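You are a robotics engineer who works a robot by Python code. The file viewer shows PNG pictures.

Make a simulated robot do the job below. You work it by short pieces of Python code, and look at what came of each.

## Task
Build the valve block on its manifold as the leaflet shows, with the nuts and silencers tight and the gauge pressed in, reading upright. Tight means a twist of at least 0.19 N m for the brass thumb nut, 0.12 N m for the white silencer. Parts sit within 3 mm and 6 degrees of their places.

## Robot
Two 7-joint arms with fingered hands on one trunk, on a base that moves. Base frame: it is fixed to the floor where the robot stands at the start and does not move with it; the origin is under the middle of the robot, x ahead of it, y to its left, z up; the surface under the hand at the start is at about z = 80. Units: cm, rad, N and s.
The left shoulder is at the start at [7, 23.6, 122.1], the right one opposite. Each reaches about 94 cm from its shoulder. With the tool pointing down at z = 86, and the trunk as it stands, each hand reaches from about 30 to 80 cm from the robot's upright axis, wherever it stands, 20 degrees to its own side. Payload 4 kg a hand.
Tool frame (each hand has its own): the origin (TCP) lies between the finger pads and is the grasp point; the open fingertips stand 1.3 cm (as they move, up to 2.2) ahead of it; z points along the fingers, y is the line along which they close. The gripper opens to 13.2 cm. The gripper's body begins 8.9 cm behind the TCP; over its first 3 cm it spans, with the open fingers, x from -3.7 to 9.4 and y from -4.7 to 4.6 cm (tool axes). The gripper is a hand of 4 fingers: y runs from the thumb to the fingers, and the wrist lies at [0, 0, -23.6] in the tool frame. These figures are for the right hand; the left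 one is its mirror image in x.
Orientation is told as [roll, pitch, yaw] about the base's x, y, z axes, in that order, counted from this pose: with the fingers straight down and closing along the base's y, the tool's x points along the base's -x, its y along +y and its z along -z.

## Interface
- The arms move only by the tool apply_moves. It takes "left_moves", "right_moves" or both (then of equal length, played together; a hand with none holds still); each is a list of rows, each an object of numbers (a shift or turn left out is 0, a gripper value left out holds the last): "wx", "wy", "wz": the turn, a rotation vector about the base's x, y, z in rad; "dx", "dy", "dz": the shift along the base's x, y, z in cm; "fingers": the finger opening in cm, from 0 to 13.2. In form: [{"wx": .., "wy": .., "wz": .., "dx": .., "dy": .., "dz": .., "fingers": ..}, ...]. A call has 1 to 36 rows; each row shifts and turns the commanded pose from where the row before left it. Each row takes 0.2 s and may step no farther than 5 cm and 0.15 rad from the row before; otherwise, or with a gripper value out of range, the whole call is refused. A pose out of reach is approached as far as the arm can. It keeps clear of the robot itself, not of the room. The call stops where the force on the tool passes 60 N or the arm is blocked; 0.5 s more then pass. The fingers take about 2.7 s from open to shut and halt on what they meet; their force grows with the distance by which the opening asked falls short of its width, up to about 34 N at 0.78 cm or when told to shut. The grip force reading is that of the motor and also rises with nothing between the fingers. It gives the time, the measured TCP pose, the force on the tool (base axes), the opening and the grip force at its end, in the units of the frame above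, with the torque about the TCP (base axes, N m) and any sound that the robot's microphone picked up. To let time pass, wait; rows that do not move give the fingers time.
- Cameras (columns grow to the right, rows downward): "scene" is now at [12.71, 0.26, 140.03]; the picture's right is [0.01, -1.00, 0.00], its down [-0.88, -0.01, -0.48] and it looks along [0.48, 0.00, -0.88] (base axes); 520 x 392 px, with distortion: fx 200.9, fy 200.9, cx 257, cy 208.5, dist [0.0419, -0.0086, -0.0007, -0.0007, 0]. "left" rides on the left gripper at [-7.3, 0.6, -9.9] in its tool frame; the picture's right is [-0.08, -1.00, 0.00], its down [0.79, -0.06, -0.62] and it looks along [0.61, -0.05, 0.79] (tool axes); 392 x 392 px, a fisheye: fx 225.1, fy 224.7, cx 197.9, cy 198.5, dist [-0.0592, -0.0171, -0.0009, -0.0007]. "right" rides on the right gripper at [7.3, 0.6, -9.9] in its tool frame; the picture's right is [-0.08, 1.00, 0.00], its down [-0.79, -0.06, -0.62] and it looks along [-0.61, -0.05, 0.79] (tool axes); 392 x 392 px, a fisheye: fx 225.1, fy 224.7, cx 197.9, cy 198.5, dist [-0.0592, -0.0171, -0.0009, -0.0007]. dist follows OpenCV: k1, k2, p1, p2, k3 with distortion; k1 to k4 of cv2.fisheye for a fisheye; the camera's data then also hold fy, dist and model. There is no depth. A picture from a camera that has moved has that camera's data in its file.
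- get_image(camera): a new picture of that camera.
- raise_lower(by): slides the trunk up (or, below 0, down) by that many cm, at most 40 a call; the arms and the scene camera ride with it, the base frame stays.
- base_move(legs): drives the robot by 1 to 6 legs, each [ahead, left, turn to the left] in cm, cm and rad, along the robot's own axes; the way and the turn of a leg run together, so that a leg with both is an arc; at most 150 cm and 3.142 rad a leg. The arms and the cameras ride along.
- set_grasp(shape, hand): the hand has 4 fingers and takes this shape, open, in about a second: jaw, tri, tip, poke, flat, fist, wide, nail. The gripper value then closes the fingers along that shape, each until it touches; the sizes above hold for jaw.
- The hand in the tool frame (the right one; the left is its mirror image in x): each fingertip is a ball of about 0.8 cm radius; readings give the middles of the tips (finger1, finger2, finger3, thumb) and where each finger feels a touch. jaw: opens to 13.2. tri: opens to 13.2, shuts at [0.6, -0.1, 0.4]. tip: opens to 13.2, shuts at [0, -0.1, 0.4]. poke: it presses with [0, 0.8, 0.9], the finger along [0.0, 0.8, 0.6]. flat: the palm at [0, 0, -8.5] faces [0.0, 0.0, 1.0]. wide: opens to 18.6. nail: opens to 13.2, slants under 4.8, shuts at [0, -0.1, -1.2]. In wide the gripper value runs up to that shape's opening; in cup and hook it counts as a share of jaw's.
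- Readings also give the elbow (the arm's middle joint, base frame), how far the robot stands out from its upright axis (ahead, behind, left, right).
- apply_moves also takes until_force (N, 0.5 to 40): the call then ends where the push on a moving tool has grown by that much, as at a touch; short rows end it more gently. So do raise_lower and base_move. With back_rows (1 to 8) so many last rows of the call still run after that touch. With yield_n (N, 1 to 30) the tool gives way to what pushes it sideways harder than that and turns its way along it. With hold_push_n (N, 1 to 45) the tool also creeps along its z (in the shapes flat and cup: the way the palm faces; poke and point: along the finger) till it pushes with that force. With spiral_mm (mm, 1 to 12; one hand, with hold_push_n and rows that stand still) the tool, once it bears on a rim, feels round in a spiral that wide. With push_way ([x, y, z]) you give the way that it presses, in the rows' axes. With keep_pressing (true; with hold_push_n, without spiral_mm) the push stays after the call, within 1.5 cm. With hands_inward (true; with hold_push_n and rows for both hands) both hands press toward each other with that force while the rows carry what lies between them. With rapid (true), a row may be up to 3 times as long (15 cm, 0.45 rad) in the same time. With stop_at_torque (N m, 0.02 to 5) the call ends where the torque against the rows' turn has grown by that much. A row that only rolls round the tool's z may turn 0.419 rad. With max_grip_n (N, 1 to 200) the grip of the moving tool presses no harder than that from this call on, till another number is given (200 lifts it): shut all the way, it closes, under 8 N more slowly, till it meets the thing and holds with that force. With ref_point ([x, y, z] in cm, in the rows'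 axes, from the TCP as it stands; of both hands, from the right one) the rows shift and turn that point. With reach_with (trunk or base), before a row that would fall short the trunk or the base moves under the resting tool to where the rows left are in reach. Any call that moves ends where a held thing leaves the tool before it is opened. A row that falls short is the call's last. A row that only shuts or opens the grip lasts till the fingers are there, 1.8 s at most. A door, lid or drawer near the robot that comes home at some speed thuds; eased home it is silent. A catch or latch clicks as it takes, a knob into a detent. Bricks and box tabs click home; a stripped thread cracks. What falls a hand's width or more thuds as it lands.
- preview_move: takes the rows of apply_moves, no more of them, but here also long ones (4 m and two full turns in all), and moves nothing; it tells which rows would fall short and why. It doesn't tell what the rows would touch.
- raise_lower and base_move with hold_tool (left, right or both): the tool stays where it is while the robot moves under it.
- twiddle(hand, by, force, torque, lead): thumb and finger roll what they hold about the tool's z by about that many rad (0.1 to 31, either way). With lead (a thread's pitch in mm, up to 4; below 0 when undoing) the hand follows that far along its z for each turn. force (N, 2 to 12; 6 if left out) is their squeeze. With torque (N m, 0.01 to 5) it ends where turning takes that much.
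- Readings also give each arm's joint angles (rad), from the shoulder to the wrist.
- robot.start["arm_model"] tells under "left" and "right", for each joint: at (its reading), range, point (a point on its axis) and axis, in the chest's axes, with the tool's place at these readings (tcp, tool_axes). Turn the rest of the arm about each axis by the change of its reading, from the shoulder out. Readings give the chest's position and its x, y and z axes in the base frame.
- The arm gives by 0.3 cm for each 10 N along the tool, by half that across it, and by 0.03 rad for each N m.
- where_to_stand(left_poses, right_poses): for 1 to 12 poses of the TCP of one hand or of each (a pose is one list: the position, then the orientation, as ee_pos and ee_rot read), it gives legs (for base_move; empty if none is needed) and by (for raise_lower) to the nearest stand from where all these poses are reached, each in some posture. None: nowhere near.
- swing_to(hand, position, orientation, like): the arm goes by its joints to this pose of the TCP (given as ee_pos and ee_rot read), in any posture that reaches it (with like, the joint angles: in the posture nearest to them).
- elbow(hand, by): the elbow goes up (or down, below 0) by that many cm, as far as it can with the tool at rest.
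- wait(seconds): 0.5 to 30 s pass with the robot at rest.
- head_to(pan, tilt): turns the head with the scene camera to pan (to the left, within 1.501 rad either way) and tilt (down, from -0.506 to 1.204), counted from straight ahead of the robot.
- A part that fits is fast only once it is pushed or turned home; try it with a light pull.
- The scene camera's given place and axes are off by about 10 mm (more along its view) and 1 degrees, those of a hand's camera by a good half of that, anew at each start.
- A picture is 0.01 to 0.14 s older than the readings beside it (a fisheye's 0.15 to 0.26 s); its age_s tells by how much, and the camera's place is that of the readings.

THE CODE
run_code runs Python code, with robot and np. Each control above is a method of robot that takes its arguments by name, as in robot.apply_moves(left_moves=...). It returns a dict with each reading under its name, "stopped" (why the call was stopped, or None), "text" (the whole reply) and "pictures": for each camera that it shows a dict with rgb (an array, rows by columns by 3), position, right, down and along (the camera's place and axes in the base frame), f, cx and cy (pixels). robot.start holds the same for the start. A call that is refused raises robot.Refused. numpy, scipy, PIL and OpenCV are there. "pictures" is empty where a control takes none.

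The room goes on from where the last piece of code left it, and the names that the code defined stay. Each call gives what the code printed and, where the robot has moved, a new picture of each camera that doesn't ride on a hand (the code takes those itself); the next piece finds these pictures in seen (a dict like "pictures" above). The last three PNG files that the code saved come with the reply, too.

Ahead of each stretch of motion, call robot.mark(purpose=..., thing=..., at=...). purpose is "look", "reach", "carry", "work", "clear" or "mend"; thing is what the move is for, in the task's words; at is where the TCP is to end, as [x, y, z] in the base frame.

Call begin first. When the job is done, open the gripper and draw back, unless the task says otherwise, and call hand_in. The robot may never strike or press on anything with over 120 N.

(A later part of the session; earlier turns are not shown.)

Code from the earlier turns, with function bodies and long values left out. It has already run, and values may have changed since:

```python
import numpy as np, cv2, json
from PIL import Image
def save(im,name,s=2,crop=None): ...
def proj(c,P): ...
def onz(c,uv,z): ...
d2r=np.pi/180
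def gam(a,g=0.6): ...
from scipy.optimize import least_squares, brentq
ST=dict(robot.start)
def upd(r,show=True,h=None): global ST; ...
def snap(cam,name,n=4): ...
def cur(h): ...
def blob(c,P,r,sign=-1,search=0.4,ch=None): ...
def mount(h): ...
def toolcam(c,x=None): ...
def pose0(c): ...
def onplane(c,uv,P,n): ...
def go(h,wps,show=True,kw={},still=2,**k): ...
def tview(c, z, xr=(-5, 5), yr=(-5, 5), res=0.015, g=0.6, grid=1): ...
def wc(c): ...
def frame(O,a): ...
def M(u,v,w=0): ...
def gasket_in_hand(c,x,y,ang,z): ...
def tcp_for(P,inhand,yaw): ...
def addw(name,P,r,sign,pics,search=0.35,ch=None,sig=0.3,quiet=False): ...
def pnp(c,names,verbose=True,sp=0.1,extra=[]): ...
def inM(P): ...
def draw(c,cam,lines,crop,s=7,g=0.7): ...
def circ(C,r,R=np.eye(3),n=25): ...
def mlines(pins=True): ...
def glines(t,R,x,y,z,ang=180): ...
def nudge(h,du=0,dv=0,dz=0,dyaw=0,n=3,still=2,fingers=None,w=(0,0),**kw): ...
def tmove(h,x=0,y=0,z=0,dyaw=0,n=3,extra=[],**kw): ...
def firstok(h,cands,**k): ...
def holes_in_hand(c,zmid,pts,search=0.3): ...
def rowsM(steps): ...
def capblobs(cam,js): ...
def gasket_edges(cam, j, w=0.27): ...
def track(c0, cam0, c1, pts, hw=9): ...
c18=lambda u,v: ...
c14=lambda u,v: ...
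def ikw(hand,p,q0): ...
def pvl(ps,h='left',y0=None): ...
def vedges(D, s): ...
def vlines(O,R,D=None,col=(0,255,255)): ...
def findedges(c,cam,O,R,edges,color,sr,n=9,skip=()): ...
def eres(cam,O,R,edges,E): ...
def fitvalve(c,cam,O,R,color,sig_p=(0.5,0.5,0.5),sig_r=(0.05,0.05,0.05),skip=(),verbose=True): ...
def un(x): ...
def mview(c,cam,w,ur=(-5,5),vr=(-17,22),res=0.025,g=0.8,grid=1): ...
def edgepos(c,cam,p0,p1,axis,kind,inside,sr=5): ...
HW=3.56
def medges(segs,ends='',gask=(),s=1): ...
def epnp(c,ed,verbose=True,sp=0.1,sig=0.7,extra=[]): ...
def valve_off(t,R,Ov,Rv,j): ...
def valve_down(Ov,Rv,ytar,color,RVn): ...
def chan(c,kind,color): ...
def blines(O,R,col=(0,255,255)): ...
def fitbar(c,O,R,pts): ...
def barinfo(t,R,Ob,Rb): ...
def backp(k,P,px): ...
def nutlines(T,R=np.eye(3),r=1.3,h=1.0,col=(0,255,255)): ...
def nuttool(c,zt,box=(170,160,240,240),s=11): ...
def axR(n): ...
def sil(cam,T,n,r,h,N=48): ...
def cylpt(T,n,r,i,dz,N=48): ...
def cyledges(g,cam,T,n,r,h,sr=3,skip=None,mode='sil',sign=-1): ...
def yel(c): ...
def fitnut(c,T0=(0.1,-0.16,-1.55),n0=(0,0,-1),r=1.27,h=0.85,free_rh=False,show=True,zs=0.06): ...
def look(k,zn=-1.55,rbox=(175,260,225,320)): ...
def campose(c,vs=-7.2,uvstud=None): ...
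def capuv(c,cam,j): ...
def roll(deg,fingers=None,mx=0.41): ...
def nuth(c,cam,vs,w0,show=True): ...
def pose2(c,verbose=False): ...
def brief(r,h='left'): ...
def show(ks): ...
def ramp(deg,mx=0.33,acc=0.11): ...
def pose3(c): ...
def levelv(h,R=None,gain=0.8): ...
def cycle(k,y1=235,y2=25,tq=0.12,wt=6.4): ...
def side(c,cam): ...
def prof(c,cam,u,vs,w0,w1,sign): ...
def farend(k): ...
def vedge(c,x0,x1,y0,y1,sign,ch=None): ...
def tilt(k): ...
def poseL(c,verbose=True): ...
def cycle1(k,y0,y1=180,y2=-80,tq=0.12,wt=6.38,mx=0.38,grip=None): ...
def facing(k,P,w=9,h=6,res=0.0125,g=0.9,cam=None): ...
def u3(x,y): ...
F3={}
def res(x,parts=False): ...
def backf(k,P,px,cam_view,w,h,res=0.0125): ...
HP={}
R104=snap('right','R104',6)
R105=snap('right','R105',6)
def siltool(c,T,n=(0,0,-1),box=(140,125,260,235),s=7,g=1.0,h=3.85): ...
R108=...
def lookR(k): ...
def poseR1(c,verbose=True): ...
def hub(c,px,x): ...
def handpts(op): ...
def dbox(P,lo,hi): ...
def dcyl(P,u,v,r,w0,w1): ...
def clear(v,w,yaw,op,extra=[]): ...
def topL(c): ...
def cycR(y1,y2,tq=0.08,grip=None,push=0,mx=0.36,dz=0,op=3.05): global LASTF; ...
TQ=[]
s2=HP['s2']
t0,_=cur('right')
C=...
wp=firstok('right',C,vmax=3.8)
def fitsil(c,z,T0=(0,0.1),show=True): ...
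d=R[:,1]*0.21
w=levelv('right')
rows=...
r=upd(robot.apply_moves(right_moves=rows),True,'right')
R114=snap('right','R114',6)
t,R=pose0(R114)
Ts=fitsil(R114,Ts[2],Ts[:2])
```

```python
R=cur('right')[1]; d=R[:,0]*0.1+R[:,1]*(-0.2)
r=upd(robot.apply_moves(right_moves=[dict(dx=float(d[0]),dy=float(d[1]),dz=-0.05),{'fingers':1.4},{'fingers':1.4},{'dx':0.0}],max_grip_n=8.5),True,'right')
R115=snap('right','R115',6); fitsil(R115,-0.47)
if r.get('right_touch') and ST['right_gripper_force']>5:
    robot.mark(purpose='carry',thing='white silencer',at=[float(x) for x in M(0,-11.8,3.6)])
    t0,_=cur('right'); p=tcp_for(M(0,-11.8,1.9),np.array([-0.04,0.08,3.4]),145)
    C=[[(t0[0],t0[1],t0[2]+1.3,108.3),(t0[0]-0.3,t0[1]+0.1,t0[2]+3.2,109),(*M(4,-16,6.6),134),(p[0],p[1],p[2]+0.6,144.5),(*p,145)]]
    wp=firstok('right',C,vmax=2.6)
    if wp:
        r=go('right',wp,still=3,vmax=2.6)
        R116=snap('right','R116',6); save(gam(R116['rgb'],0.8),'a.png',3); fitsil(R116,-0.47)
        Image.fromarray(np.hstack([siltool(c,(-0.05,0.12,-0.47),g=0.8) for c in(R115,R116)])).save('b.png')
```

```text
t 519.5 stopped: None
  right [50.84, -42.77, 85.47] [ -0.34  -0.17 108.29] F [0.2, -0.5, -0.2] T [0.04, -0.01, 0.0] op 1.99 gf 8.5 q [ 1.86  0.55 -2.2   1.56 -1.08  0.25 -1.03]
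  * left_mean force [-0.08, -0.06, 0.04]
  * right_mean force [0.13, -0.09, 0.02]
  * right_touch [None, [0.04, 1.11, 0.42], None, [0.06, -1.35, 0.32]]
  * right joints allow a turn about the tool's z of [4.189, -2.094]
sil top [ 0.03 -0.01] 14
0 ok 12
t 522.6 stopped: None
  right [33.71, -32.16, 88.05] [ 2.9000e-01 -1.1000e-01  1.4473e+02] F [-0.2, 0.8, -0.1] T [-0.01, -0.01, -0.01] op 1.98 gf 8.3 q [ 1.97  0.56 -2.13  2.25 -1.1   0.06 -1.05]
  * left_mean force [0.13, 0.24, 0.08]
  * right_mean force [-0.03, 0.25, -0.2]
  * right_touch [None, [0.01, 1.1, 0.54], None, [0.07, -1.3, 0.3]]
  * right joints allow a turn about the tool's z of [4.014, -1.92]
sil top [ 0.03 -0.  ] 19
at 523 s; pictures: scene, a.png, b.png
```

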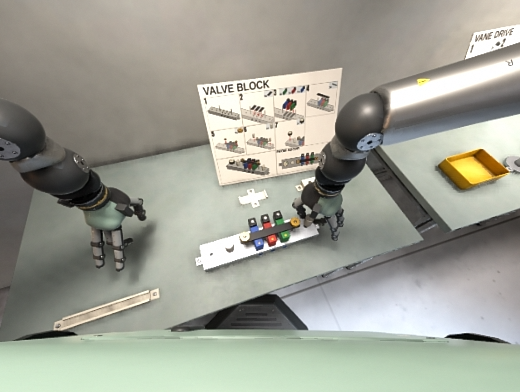

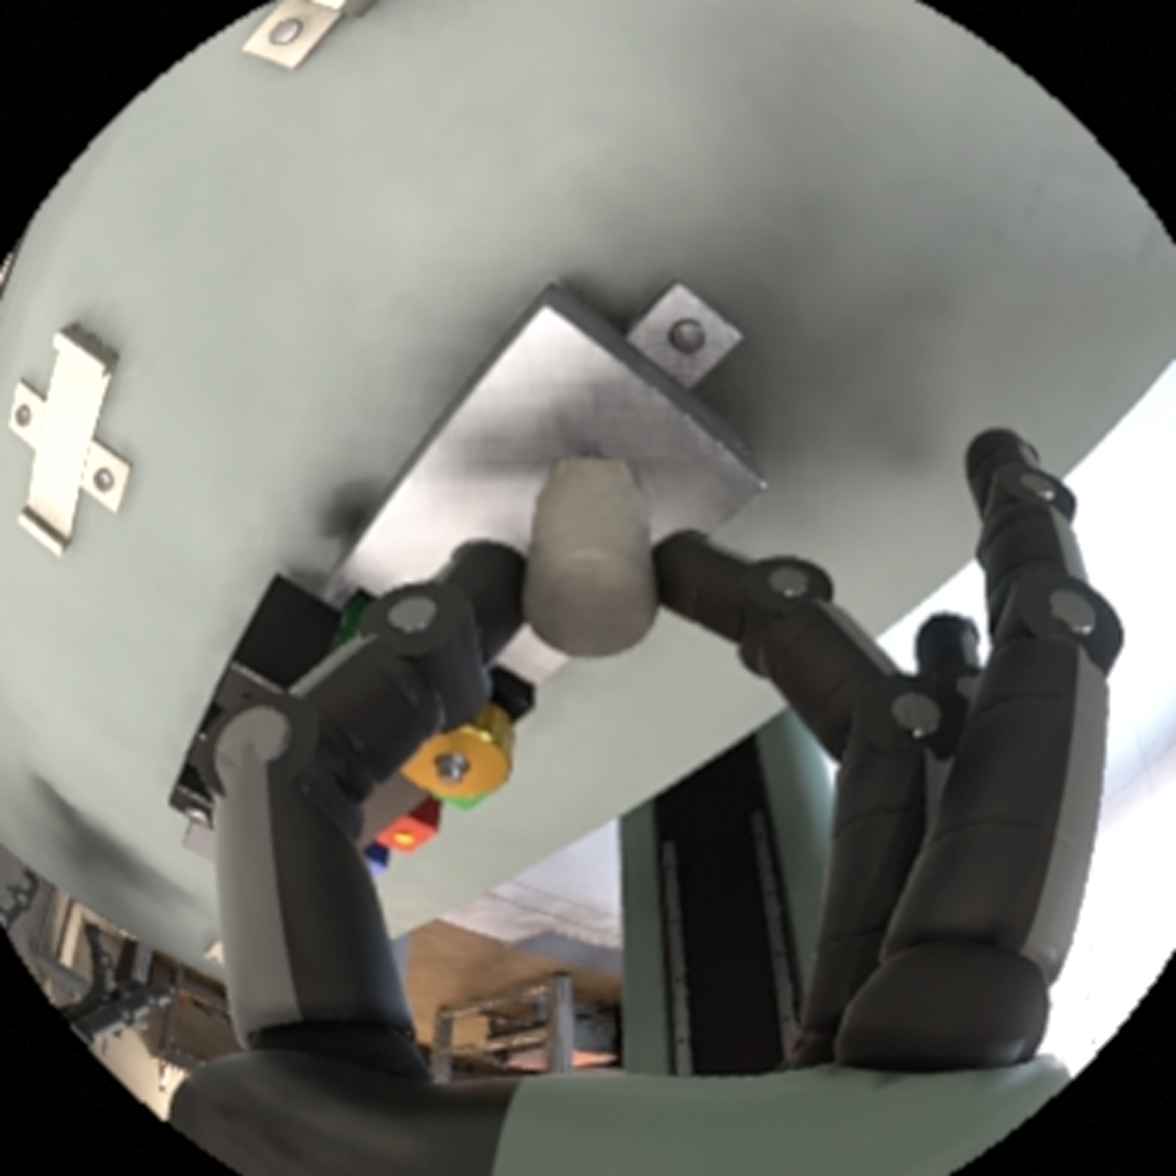

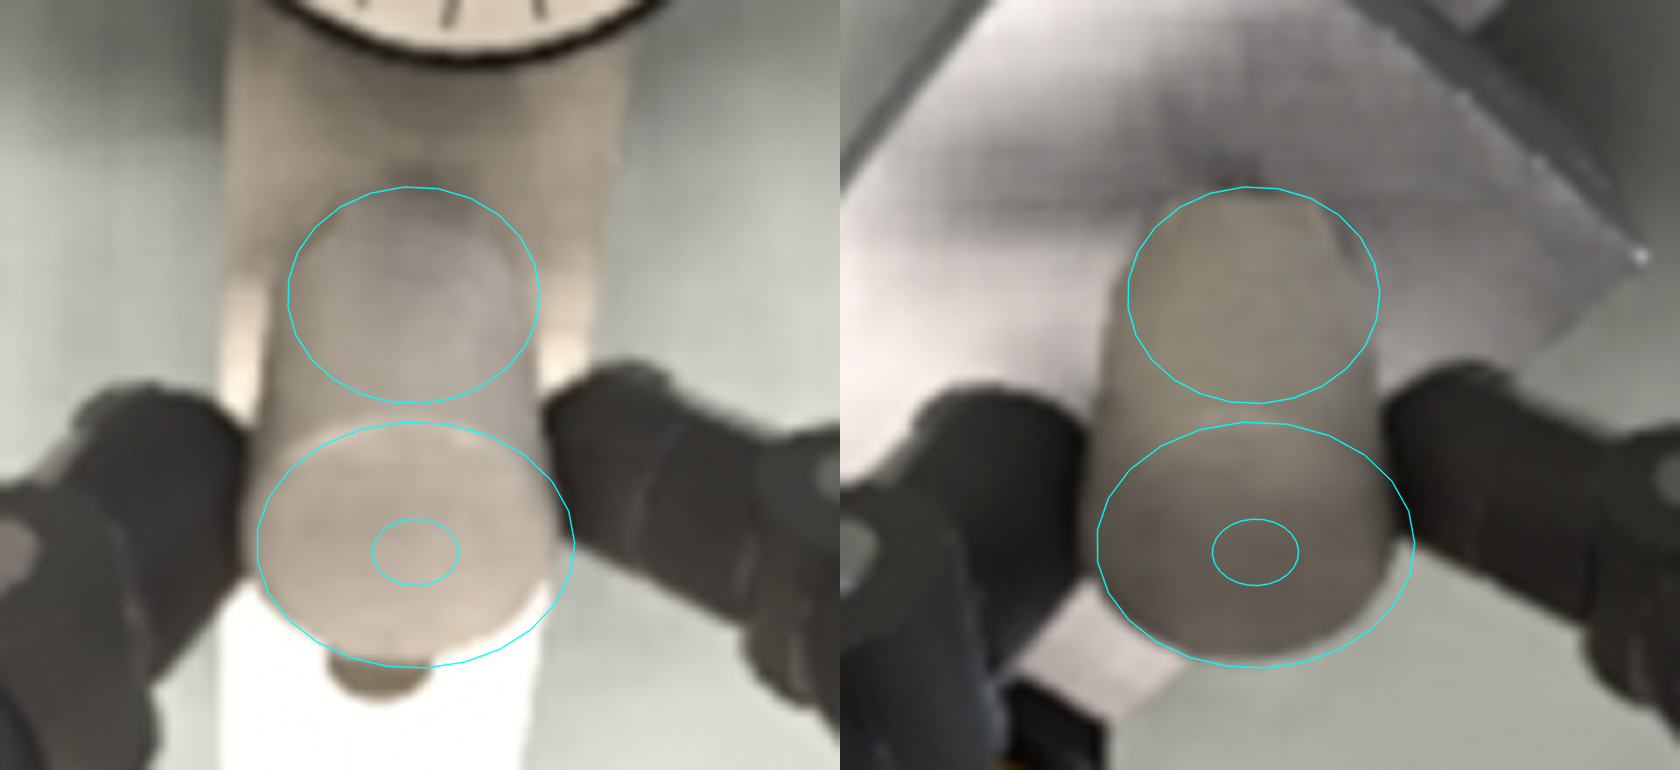

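```python
def poseR2(c,verbose=True):
    cam0=wc(c); ex=[]
    for n,rr in(('mt',0.4),('c_near',0.35),('c_far',0.35)):
        uv0=proj(cam0,F3[n])[0]
        if not(6<uv0[0]<386 and 6<uv0[1]<386): continue
        uv,Q,sc=blob(cam0,F3[n],rr,-1,0.45)
        if sc>5 and n!='mt': ex.append((F3[n],uv,0.8))
    ed=[((HW,-14.3,0),(HW,-7.5,0),'m',(0,-12,0)),((-HW,-14.48,0),(HW,-14.48,0),'m',(0,0,0)),((-HW,-14.3,0),(-HW,-12.8,0),'m',(0,-12,0))]
    return epnp(c,ed,verbose,extra=ex)
t,R,cam=poseR2(R116); print(inM(t))
T2_=np.array([0.02,0.0,-0.47])
L=[(circ(M(0,-11.8,0),0.58),(255,0,0)),(circ(F3['mt'],0.45),(255,0,0)),(circ(M(0,-7.2,6.5),0.25),(255,0,0))]+[(np.linspace(M(*a,0),M(*b,0),20),(255,0,0)) for a,b in(((HW,-14.48),(HW,-6)),((HW,-14.48),(-HW,-14.48)),((-HW,-14.48),(-HW,-6)))]+nutlines(t+R@T2_,R@axR([0,0,-1]),1.22,3.85)
Image.fromarray(draw(R116,cam,L,(110,85,270,275),7,0.7)).save('a.png')
print('stem',inM(t+R@(T2_+[0,0,4.5])))
```

```text
epnp d [-0.03  0.1  -0.03] [-0.16 -0.02  0.39] [(0, -0.2), (1, -0.0), (2, -0.3)]
[[  0.06413188 -11.88829924   4.96062765]]
stem [[  0.05389594 -11.91794266   0.93070005]]
at 523 s; pictures: a.png
```

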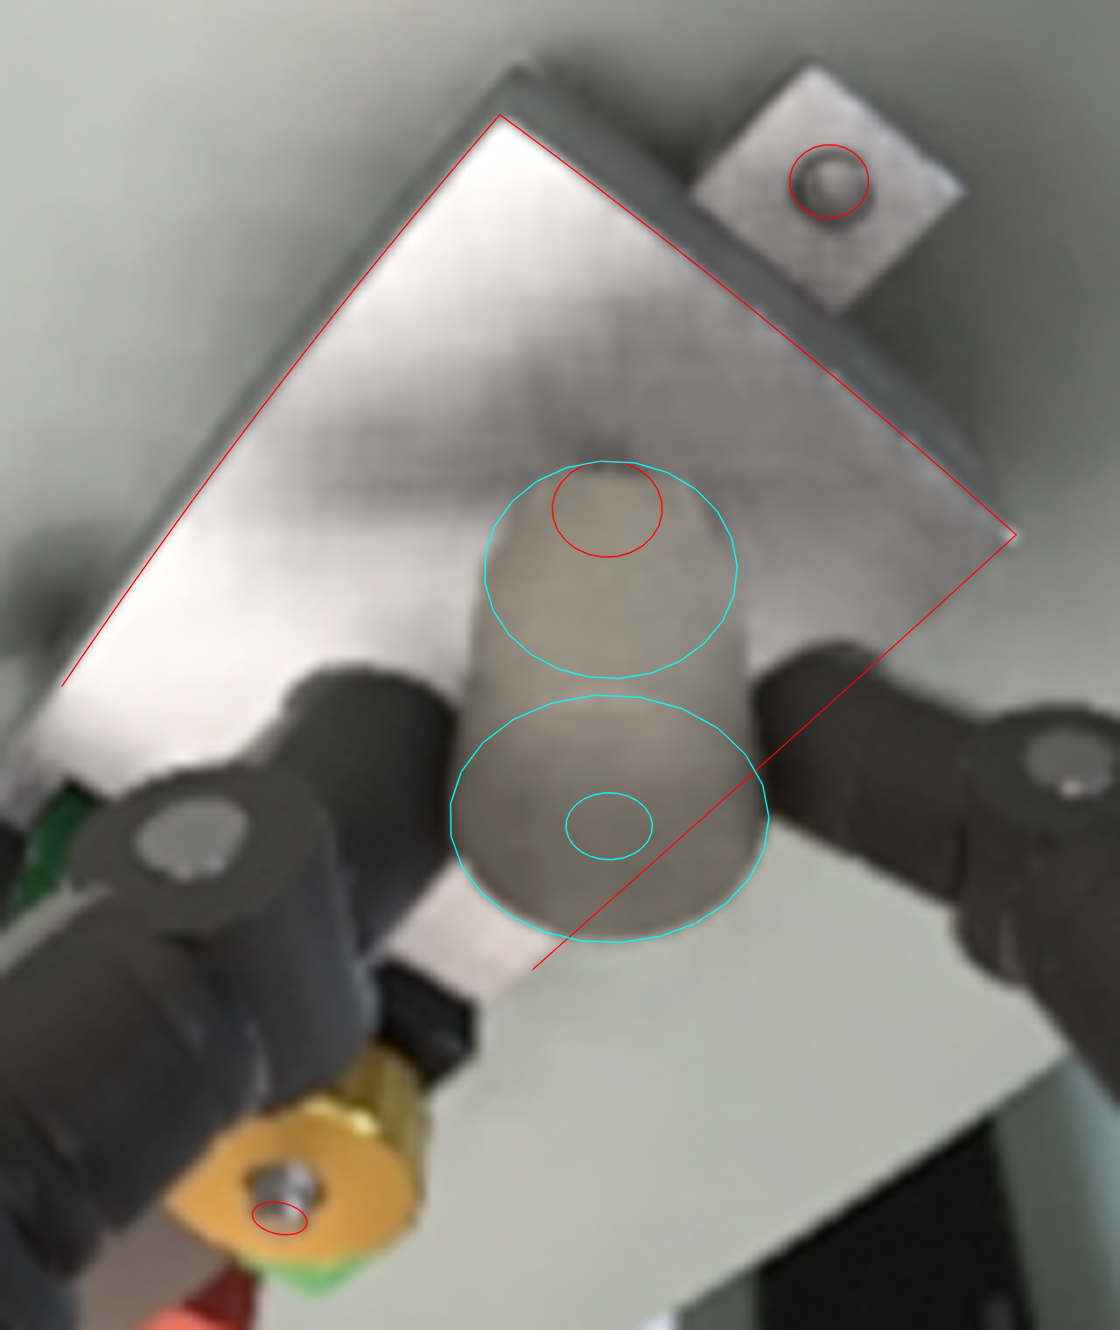

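```python
steps=[(-0.05,0.09,-0.35),(0,0,-0.35)]+[(0,0,-0.2)]*3+[(0,0,-0.15)]*4
r=upd(robot.apply_moves(right_moves=rowsM(steps),until_force=4.0),True,'right')
R117=snap('right','R117',6); t,R,cam=poseR2(R117); T2_=fitsil(R117,-0.47); print(inM(t),'stem',inM(t+R@(T2_+[0,0,4.5])))
L=[(circ(M(0,-11.8,0),0.58),(255,0,0))]+nutlines(t+R@T2_,R@axR([0,0,-1]),1.22,3.85)
Image.fromarray(np.hstack([draw(R117,cam,l,(150,125,250,230),8,0.7) for l in(L,[])])).save('a.png')
```

```text
t 524.8 stopped: stopped in row 9 (right hand): the force on the tool changed by as much as was asked; the commanded pose now lies on the row's line, as far along as the tool got
  right [33.53, -32.01, 86.91] [ 2.9000e-01 -1.1000e-01  1.4473e+02] F [0.1, -0.3, 0.8] T [0.02, 0.01, -0.02] op 1.99 gf 8.4 q [ 1.94  0.55 -2.14  2.24 -1.1   0.03 -1.06]
  * right_touch [None, [-0.05, 1.22, 0.55], None, [0.04, -1.3, 0.33]]
  * right joints allow a turn about the tool's z of [4.014, -1.92]
  * stopped in row 9 (right hand) the force on the tool changed by as much as was asked; the commanded pose now lies on the row's line, as far along as the tool got
epnp d [0.08 0.06 0.05] [-0.07 -0.01  0.42] [(0, -0.2), (1, 0.1), (2, -0.0)]
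sil top [-0.03  0.02] 19
[[-2.28387989e-03 -1.17765513e+01  3.85338520e+00]] stem [[ -0.06200573 -11.78072324  -0.17636445]]
at 525 s; pictures: scene, a.png
```

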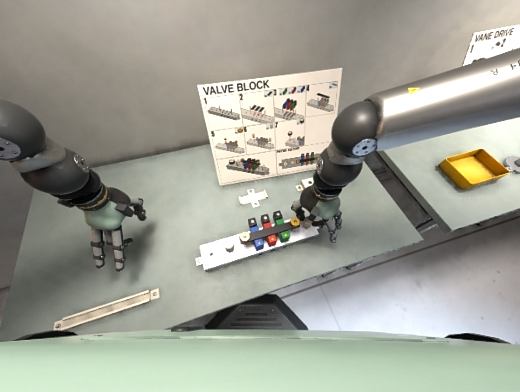

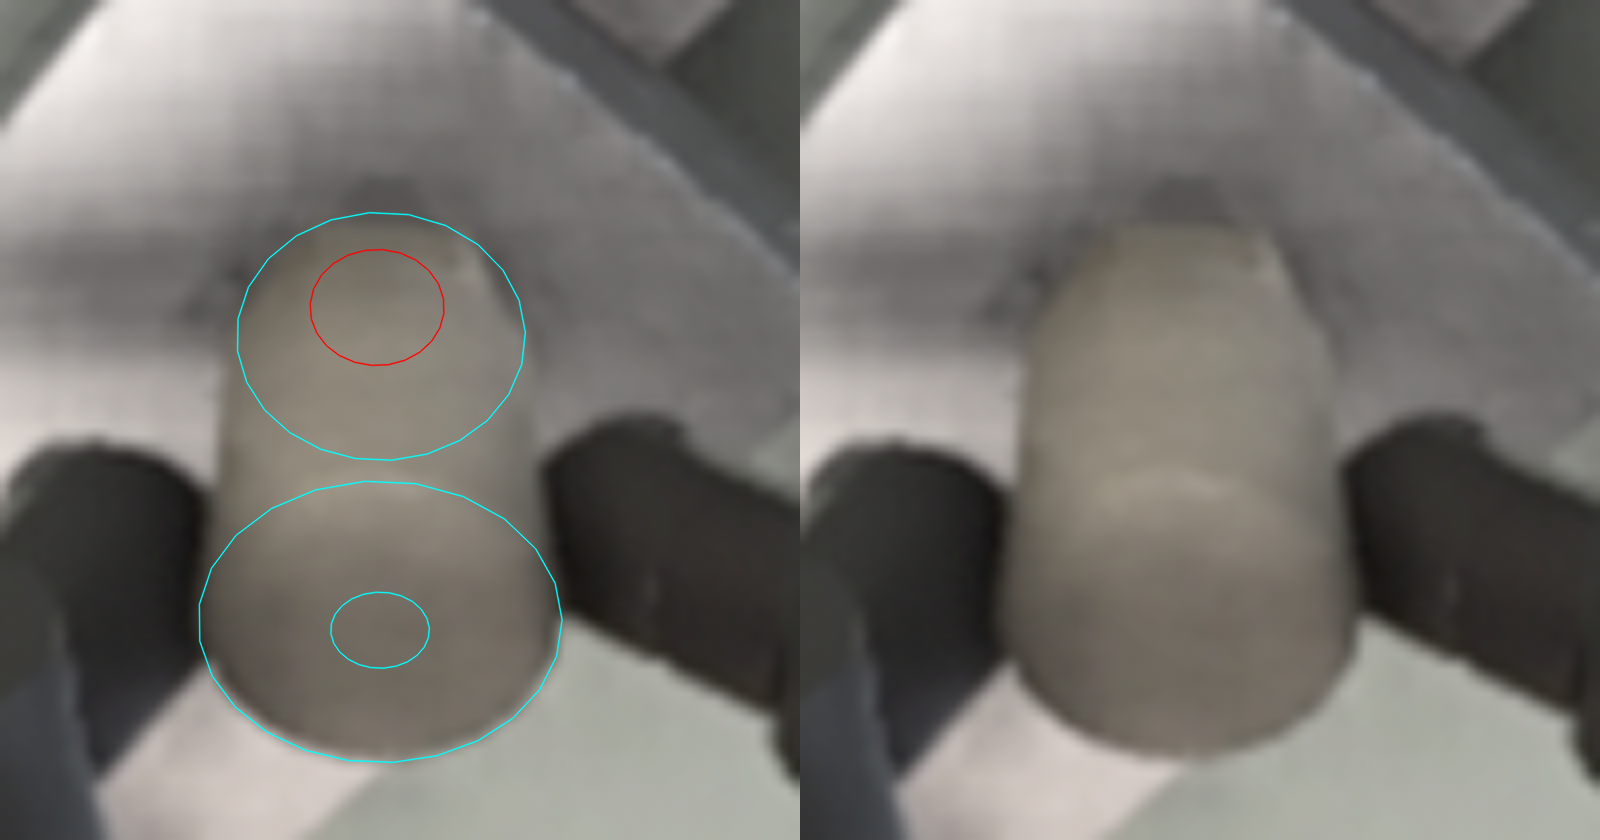

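```python
robot.mark(purpose='work',thing='white silencer',at=[float(x) for x in M(0,-11.8,3.3)])
r=upd(robot.apply_moves(right_moves=ramp(-84,0.3,0.11)+[{'dx':0.0}]*2,hold_push_n=2.5,stop_at_torque=0.12),True,'right')
R118=snap('right','R118',6); save(gam(R118['rgb'],0.8),'b.png',3); print(inM(pose0(R118)[0])); fitsil(R118,-0.47)
def poseR3(c,verbose=True):
    ed=[((-HW,-14.3,0),(-HW,-7.5,0),'m',(0,-12,0)),((-HW,-14.48,0),(HW,-14.48,0),'m',(0,0,0))]
    return epnp(c,ed,verbose)
t,R,cam=poseR3(R118); print(inM(t))
```

```text
t 526.8 stopped: None
  right [33.51, -31.89, 86.91] [ 0.34  0.11 60.79] F [0.1, 1.0, 4.5] T [-0.01, 0.03, 0.05] op 1.99 gf 8.3 q [ 1.83  0.6  -2.01  2.23 -1.21  0.    0.38]
  * left_mean force [-0.34, -0.16, 0.22]
  * right_mean force [-0.45, 0.89, 2.16]
  * right_touch [None, [0.0, 1.22, 0.55], None, [0.04, -1.37, 0.29]]
  * right joints allow a turn about the tool's z of [2.618, -3.491]
[[ -0.15830682 -11.74482353   3.80919617]]
sil top [-0.02  0.02] 19
epnp d [ 0.18 -0.06 -0.  ] [ 0.01 -0.    0.05] [(0, 0.0), (1, -0.1)]
[[ 9.37598208e-03 -1.18314380e+01  3.80537647e+00]]
at 527 s; pictures: scene, b.png
```

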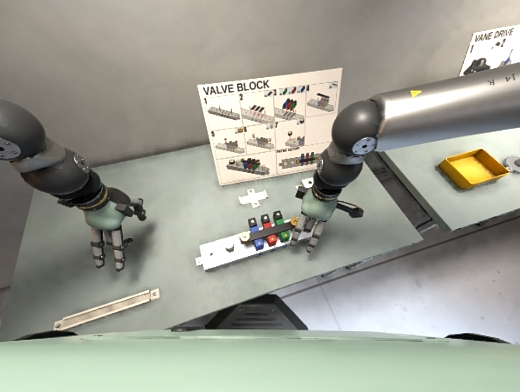

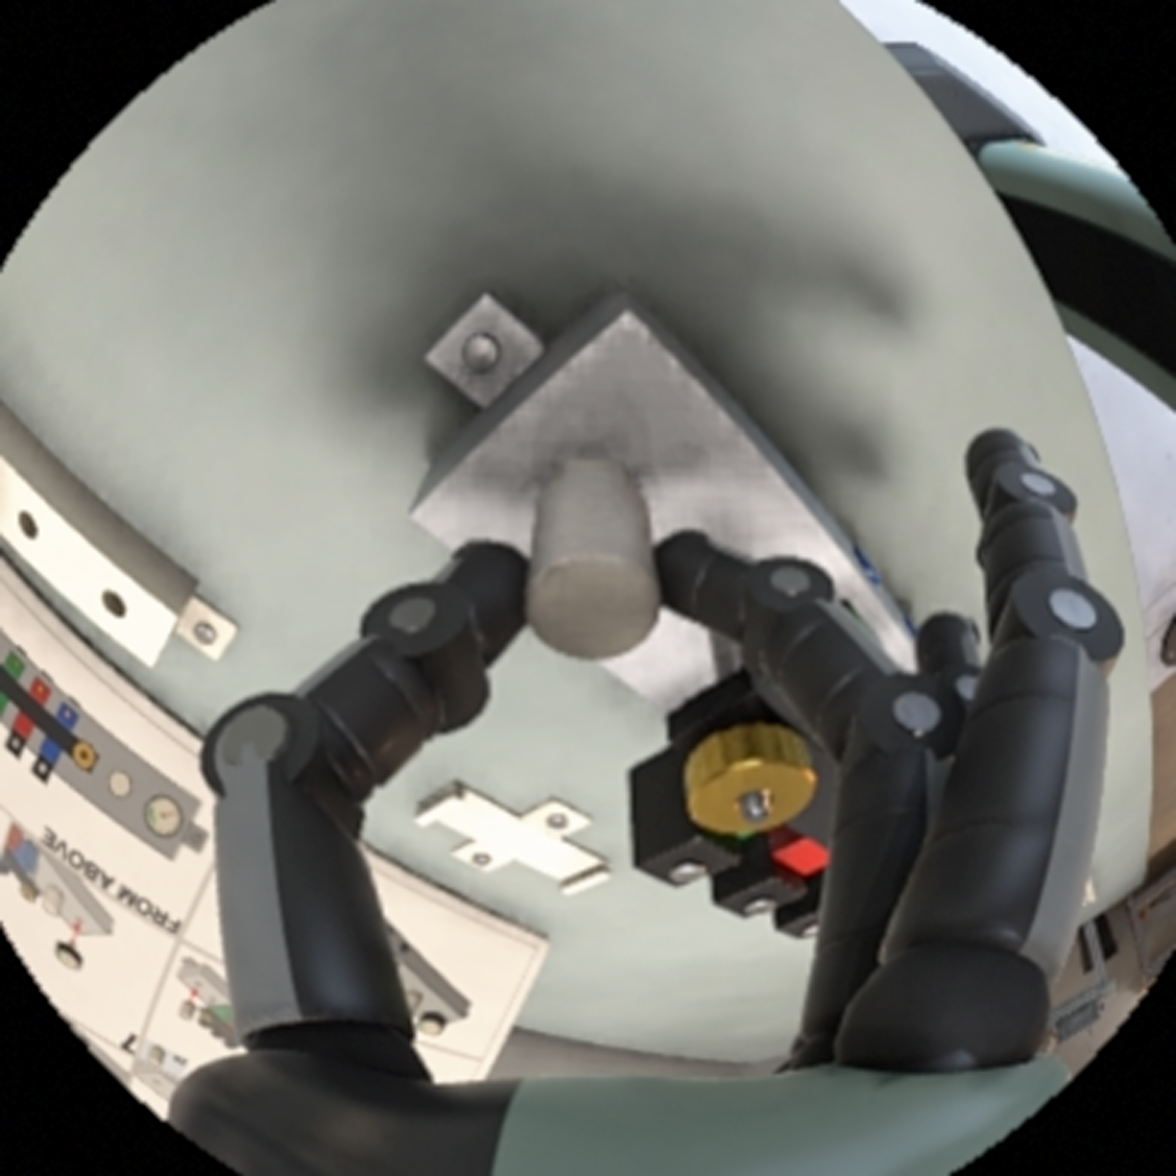

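```python
def silh(c,w0,v=-11.8):
    t,R,cam=poseR3(c,False); z=(R.T@(M(0,v,w0)-t))[2]; T=fitsil(c,z,(R.T@(M(0,v,w0)-t))[:2],False)
    P=t+R@T; D=P-cam['position']; Q=M(0,v,0)-cam['position']; s=(Q[:2]@D[:2])/(D[:2]@D[:2]); X=inM(cam['position']+s*D)[0]
    return X,inM(t)[0]
print(silh(R118,4.25)); SW=[4.25]; LASTF=np.zeros(3)
for i in range(6):
    r=cycR(146,61,push=2.0 if i==0 else 0,tq=0.1,grip=10,dz=-0.15 if i==0 else 0)
    c=snap('right','tmpR',4); X,T=silh(c,SW[-1]); SW.append(X[2]); print('    top',X.round(2),'tcp',T.round(2))
    if r['stopped'] or ST['right_ft_torque'][2]>0.09: break
save(gam(c['rgb'],0.8),'b.png',3)
```

```text
(array([ 4.01144216e-03, -1.18037944e+01,  4.28508018e+00]), array([ 9.37598208e-03, -1.18314380e+01,  3.80537647e+00]))
grip 10.0 [ 0.7 -0.5  0. ] 0.07 |   t 532.0 stop  yaw 61.0 F [-2.4, 1.3, 1.9] T [0.01, -0.01, 0.02] op 2.11 gf 10.1 []
    top [ 1.000e-02 -1.181e+01  4.150e+00] tcp [  0.05 -11.76   3.38]
grip 10.2 [-0.9 -1.   0. ] 0.01 |   t 538.1 stop  yaw 61.0 F [-0.3, 0.4, 0.3] T [-0.01, 0.0, 0.01] op 2.2 gf 9.8 []
    top [ -0.  -11.8   4.2] tcp [  0.1  -11.75   3.34]
grip 10.0 [-1.9 -1.8 -1.2] -0.03 |   t 543.4 stop  yaw 61.0 F [-0.8, -1.3, 0.0] T [0.03, 0.01, 0.03] op 1.95 gf 9.7 []
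    top [ -0.02 -11.79   4.14] tcp [  0.07 -11.82   3.32]
grip 10.4 [ 0.3 -0.5  0.6] 0.01 |   t 548.7 stop  yaw 60.8 F [-1.9, -0.6, -0.8] T [-0.06, 0.04, -0.01] op 2.06 gf 9.9 []
    top [ -0.   -11.8    4.13] tcp [  0.05 -11.84   3.35]
grip 9.5 [-1.  -1.4  0.2] -0.03 |   t 554.1 stop  yaw 60.9 F [-1.0, -2.3, 0.4] T [-0.01, -0.03, 0.07] op 2.0 gf 9.5 []
    top [  0.   -11.8    4.14] tcp [  0.03 -11.89   3.37]
grip 9.9 [-0.8 -1.1  0.1] 0.01 |   t 559.4 stop  yaw 61.1 F [0.1, -1.5, -2.3] T [-0.01, -0.01, 0.01] op 2.0 gf 9.7 []
    top [-1.00e-02 -1.18e+01  4.04e+00] tcp [  0.1  -11.79   3.32]
at 559 s; pictures: scene, b.png
```

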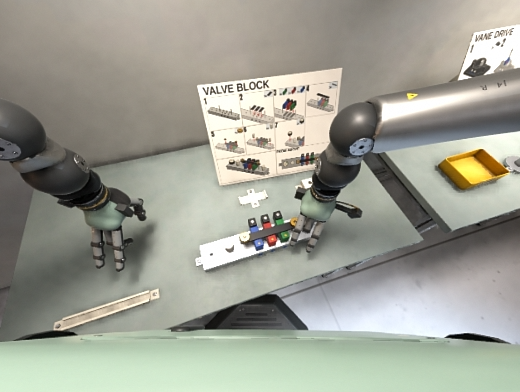

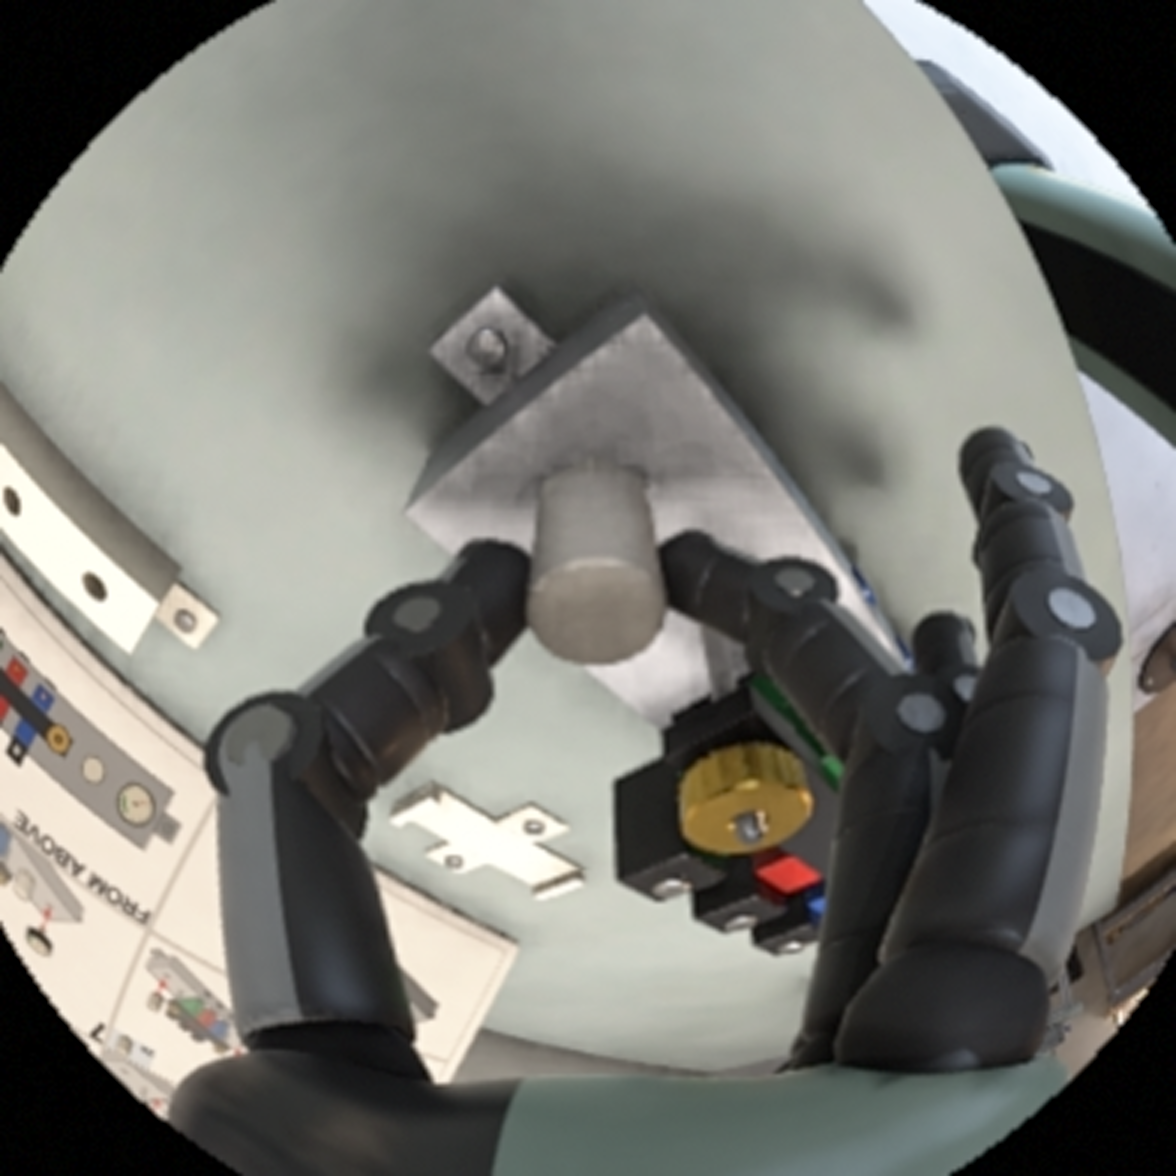

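```python
import inspect
print(LASTF)
print(cur('right'))
```

```text
[-0.35 -1.3  -1.1 ]
(array([ 33.54, -31.77,  86.38]), array([[-0.48362048, -0.87524755, -0.00727807],
       [-0.87525724,  0.48364939, -0.0028334 ],
       [ 0.00599996,  0.00499989, -0.9999695 ]]))
at 559 s; pictures: none, as the robot has not moved
```

```python
robot.mark(purpose='work',thing='white silencer',at=[float(x) for x in M(0,-11.8,3.3)])
print(SW)
for k in range(4):
    r=cycR(146,61,tq=0.09,grip=10)
    c=snap('right','tmpR',4); X,T=silh(c,SW[-1]); print('   top',X.round(2),'tcp',T.round(2)); SW.append(X[2])
    if r['stopped'] or r['right_ft_torque'][2]>0.09: break
save(gam(c['rgb'],1.0),'a.png') if False else None
```

```text
[4.25, np.float64(4.147608520788211), np.float64(4.201491029447595), np.float64(4.1388111186750365), np.float64(4.128097895004885), np.float64(4.144114357216111), np.float64(4.039884801223366)]
grip 10.2 [ 0.  -1.2  0.1] 0.03 |   t 564.7 stop  yaw 61.4 F [-2.1, -0.8, -0.1] T [-0.05, 0.05, 0.0] op 2.13 gf 10.6 []
   top [ -0.   -11.8    4.03] tcp [  0.1  -11.82   3.34]
grip 10.5 [ 0.1 -1.   0.1] -0.05 |   t 570.0 stop  yaw 60.8 F [-0.5, -1.4, -0.5] T [0.01, 0.01, 0.04] op 2.09 gf 9.8 []
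   top [  0.05 -11.85   4.11] tcp [  0.2  -11.88   3.37]
grip 9.6 [-1.8 -2.2 -1.1] -0.03 |   t 575.6 stop  yaw 60.9 F [-2.6, -2.5, 0.3] T [0.0, 0.04, 0.03] op 2.18 gf 9.8 []
   top [ -0.02 -11.78   3.84] tcp [  0.09 -11.79   3.24]
grip 9.9 [ 0.6 -0.9  0.3] 0.02 |   t 580.7 stop  yaw 61.1 F [0.4, 1.2, 0.0] T [0.02, 0.01, 0.0] op 2.15 gf 9.9 []
   top [ -0.04 -11.77   3.84] tcp [  0.02 -11.78   3.27]
at 581 s; pictures: scene
```

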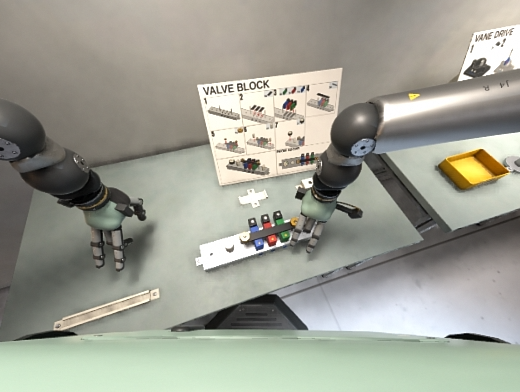

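```python
for k in range(3):
    r=cycR(146,61,tq=0.09,grip=10)
    c=snap('right','tmpR',4); X,T=silh(c,SW[-1]); print('   top',X.round(2),'tcp',T.round(2)); SW.append(X[2])
    if r['stopped'] or r['right_ft_torque'][2]>0.09: break
print(r['text'][:900])
from PIL import Image
Image.fromarray(np.clip(c['rgb'],0,255).astype(np.uint8)).resize((784,784),Image.LANCZOS).save('a.png')
```

```text
grip 9.9 [-0.9  0.7 -0.5] 0.0 |   t 585.9 stop  yaw 60.8 F [0.3, 0.5, -0.6] T [0.02, -0.02, 0.04] op 2.1 gf 9.8 []
   top [-1.000e-02 -1.179e+01  3.820e+00] tcp [  0.1  -11.75   3.24]
grip 10.1 [ 0.6 -0.8 -0.7] 0.04 |   t 591.4 stop stopped in row 6 (right hand): the torque grew by the amount asked; the commanded pose is  yaw 72.1 F [0.7, -1.5, 0.8] T [-0.01, 0.02, -0.05] op 2.05 gf 10.5 []
   top [  0.02 -11.81   3.89] tcp [  0.09 -11.85   3.32]
t: 591.4
left_ee_pos: [36.35, 15.22, 88.96]
left_ee_rot: [0.002, -0.002, 1.224]
left_wrist_force: [-1.0, -0.3, -0.4]
left_ft_torque: [-0.01, 0.01, 0.02]
left_opening: 5.03
left_gripper_force: 0.1
left_shape: tip
left_fingertips: [[-2.34, 10.26, -1.15], [-0.01, 3.37, 0.47], [2.32, 9.96, -1.02], [0.02, -3.54, 0.33]]
left_joint angles: [2.194, 1.187, -2.361, 2.386, -1.276, 0.003, -0.668]
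left_elbow: [24.35, 39.38, 128.86]
right_ee_pos: [33.51, -31.9, 86.38]
right_ee_rot: [0.009, 0.003, 1.259]
right_wrist_force: [0.7, -1.5, 0.8]
right_ft_torque: [-0.01, 0.02, -0.05]
right_opening: 2.05
right_gripper_force: 10.5
right_shape: tip
right_fingertips: [[2.26, 8.1, 0.39], [0.02, 1.85, 0.5], [-2.28, 8.83, -0.03], [0.07, -1.89, 0.35]]
right_touch: [-, [-0.12, 1.27, 0.56], -, [-0.03, -1.15, 0.25]]
right_joint angles: [1.782, 0.609, -1.972, 2.222, -1.246, -0.021, 0.175]
right_elbow: [27.09, -57.95, 126
at 591 s; pictures: scene, a.png
```

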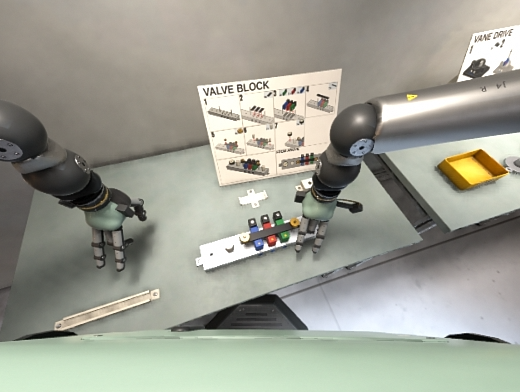

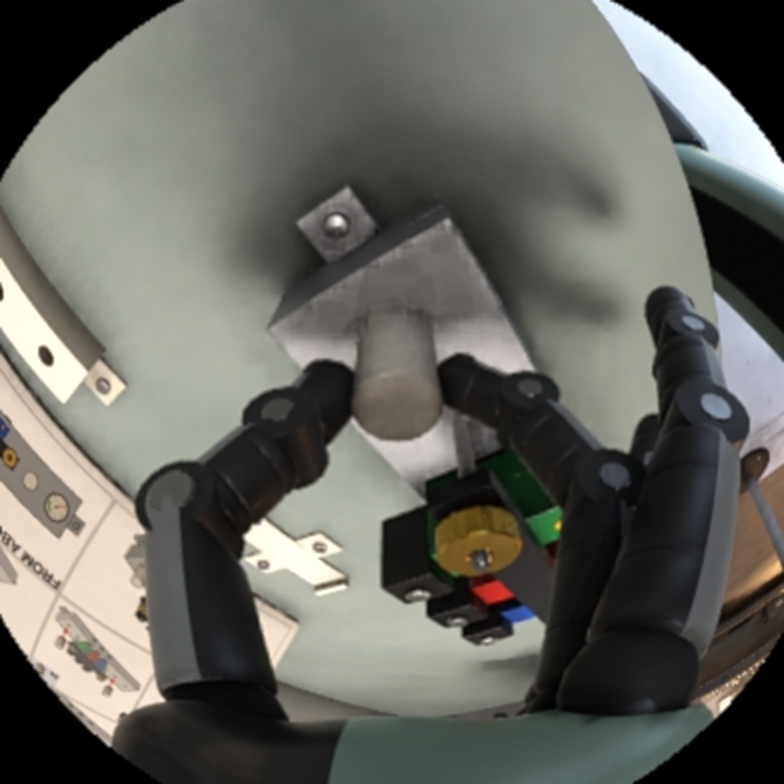

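```python
y0=ST['right_ee_rot'][2]/d2r
rows=[{'fingers':3.1}]+roll(135-y0)+[{'dx':0.0},{'dx':0.0}]
r=upd(robot.apply_moves(right_moves=rows),False); brief(r,'right')
c=snap('right','R125',4)
t,R,cam=poseR2(c,True); print('tcp',inM(t).round(2), 'reading',inM(np.array(ST['right_ee_pos'])).round(2))
z=(R.T@(M(0,-11.8,3.83)-t)); print('expected top in tool',z.round(2))
T=fitsil(c,z[2],z[:2]); 
im=siltool(c,T); print(type(im))
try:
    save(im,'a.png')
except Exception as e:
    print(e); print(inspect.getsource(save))
```

```text
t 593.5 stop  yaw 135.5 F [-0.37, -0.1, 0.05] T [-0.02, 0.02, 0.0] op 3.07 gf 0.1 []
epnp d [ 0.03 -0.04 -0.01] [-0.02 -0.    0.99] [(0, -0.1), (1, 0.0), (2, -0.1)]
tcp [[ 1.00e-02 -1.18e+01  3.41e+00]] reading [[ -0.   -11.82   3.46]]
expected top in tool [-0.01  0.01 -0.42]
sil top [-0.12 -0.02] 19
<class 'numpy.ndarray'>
at 594 s; pictures: scene, a.png
```

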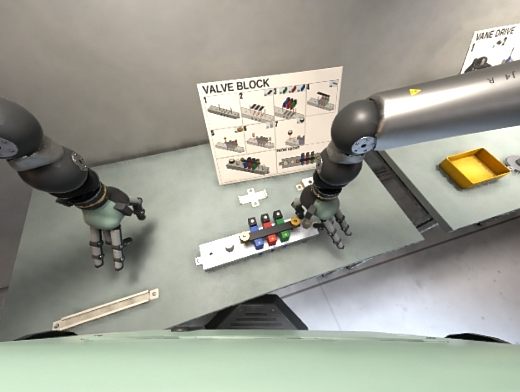

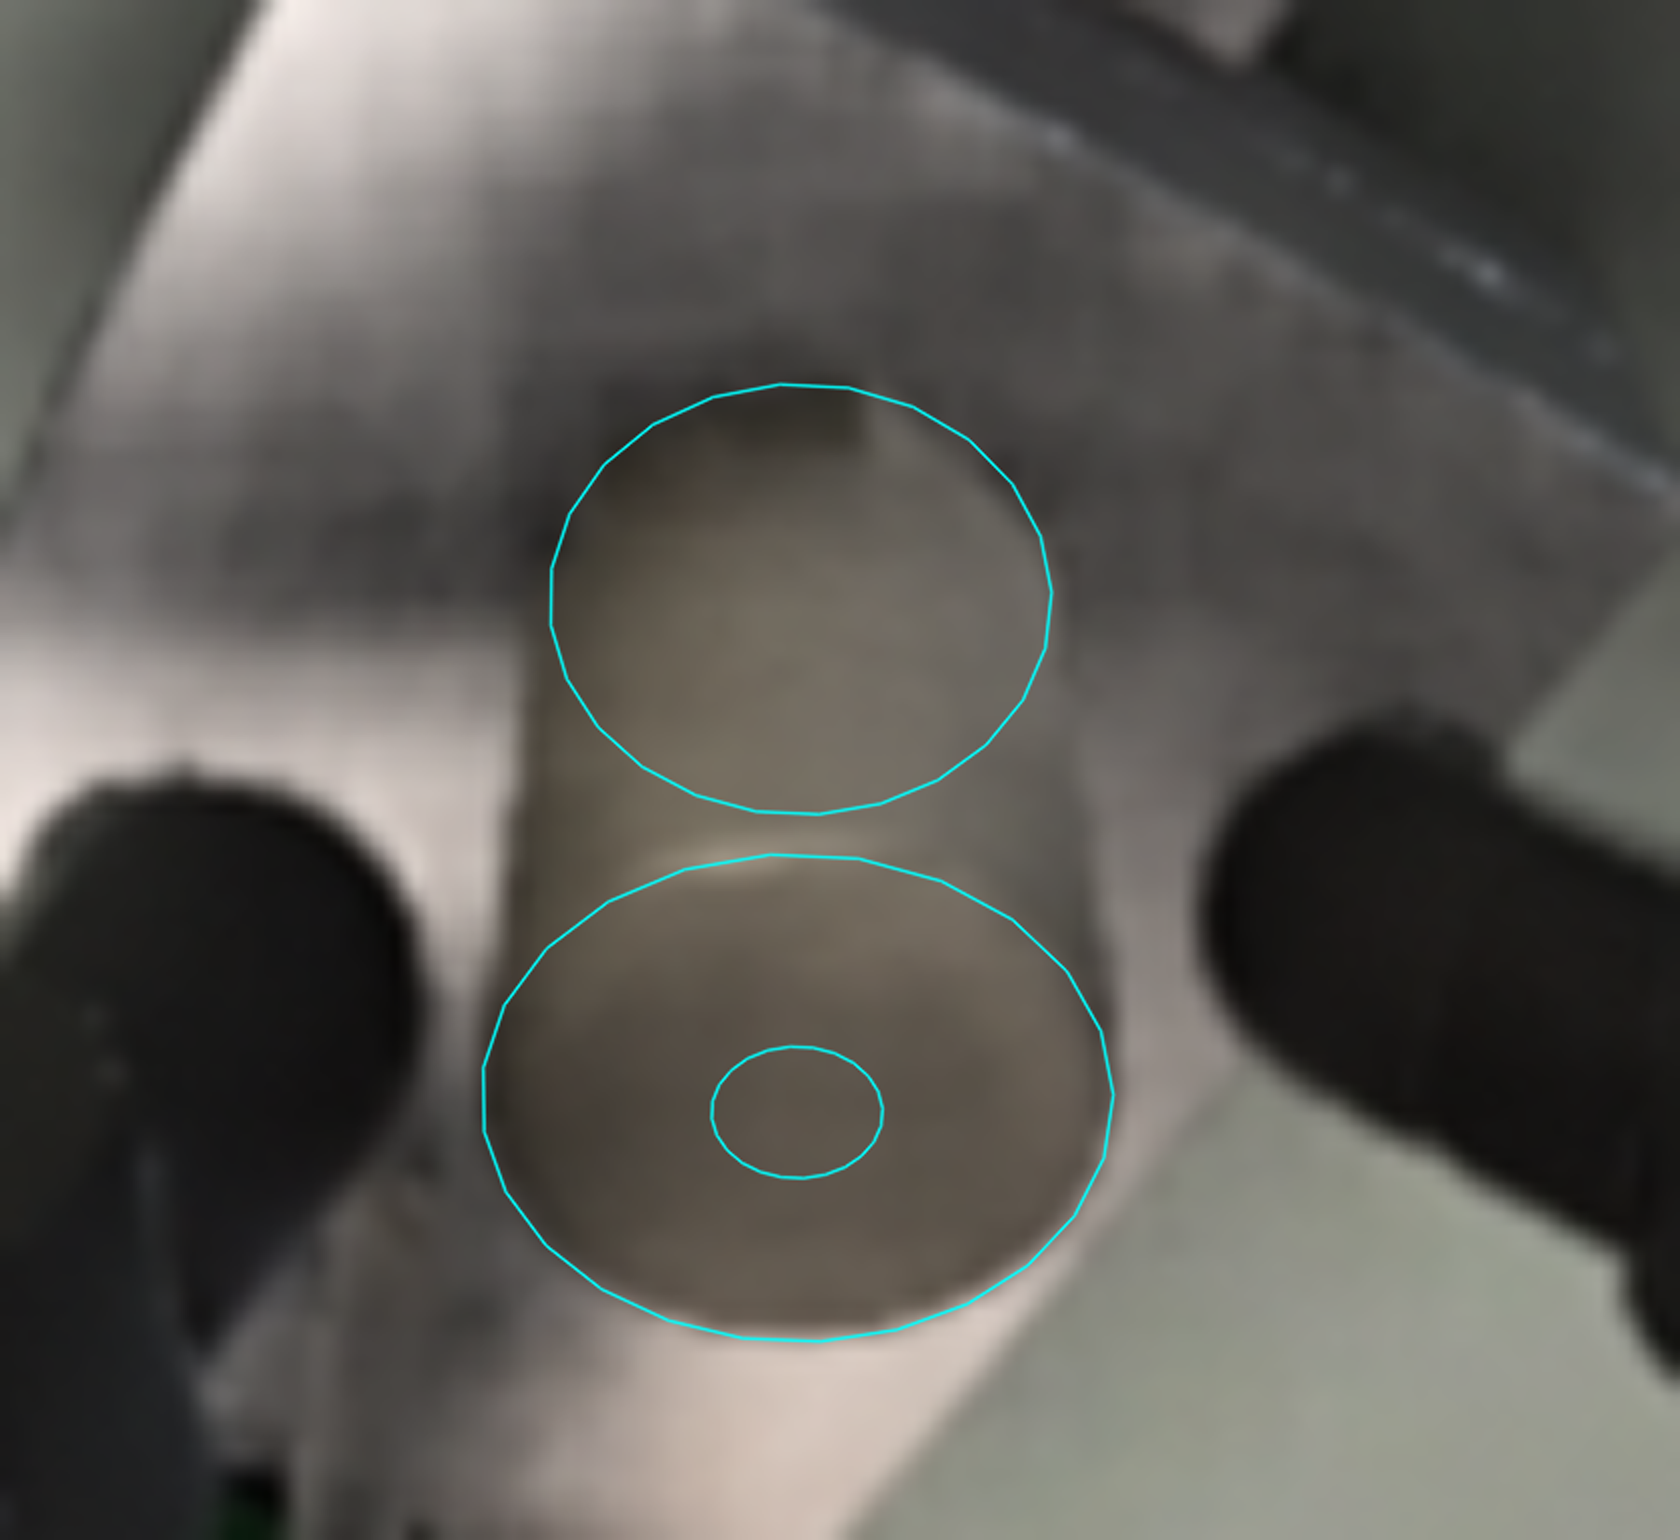

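```python
r=upd(robot.apply_moves(right_moves=[{'dz':-0.1,'fingers':1.4},{'fingers':1.4},{'fingers':1.4}],max_grip_n=16),False); brief(r,'right')
for k in range(12):
    r=upd(robot.apply_moves(right_moves=[{'wz':-0.075}]*2),False); brief(r,'right')
    if abs(r['right_ft_torque'][2])>=0.16 or r['stopped'] or ST['right_ee_rot'][2]/d2r<70: break
print([l for l in r['text'].split('\n') if 'sound' in l or 'hear' in l or 'touch' in l])
```

```text
t 594.6 stop  yaw 135.3 F [0.15, 0.4, -0.01] T [-0.01, 0.02, 0.02] op 2.14 gf 16.1 []
   t 595.4 stop  yaw 126.7 F [2.5, -0.1, -0.3] T [-0.02, -0.01, 0.2] op 2.14 gf 15.6 []
['right_touch: [-, [-0.03, 1.26, 0.42], -, [-0.07, -1.29, 0.28]]']
at 595 s; pictures: scene
```

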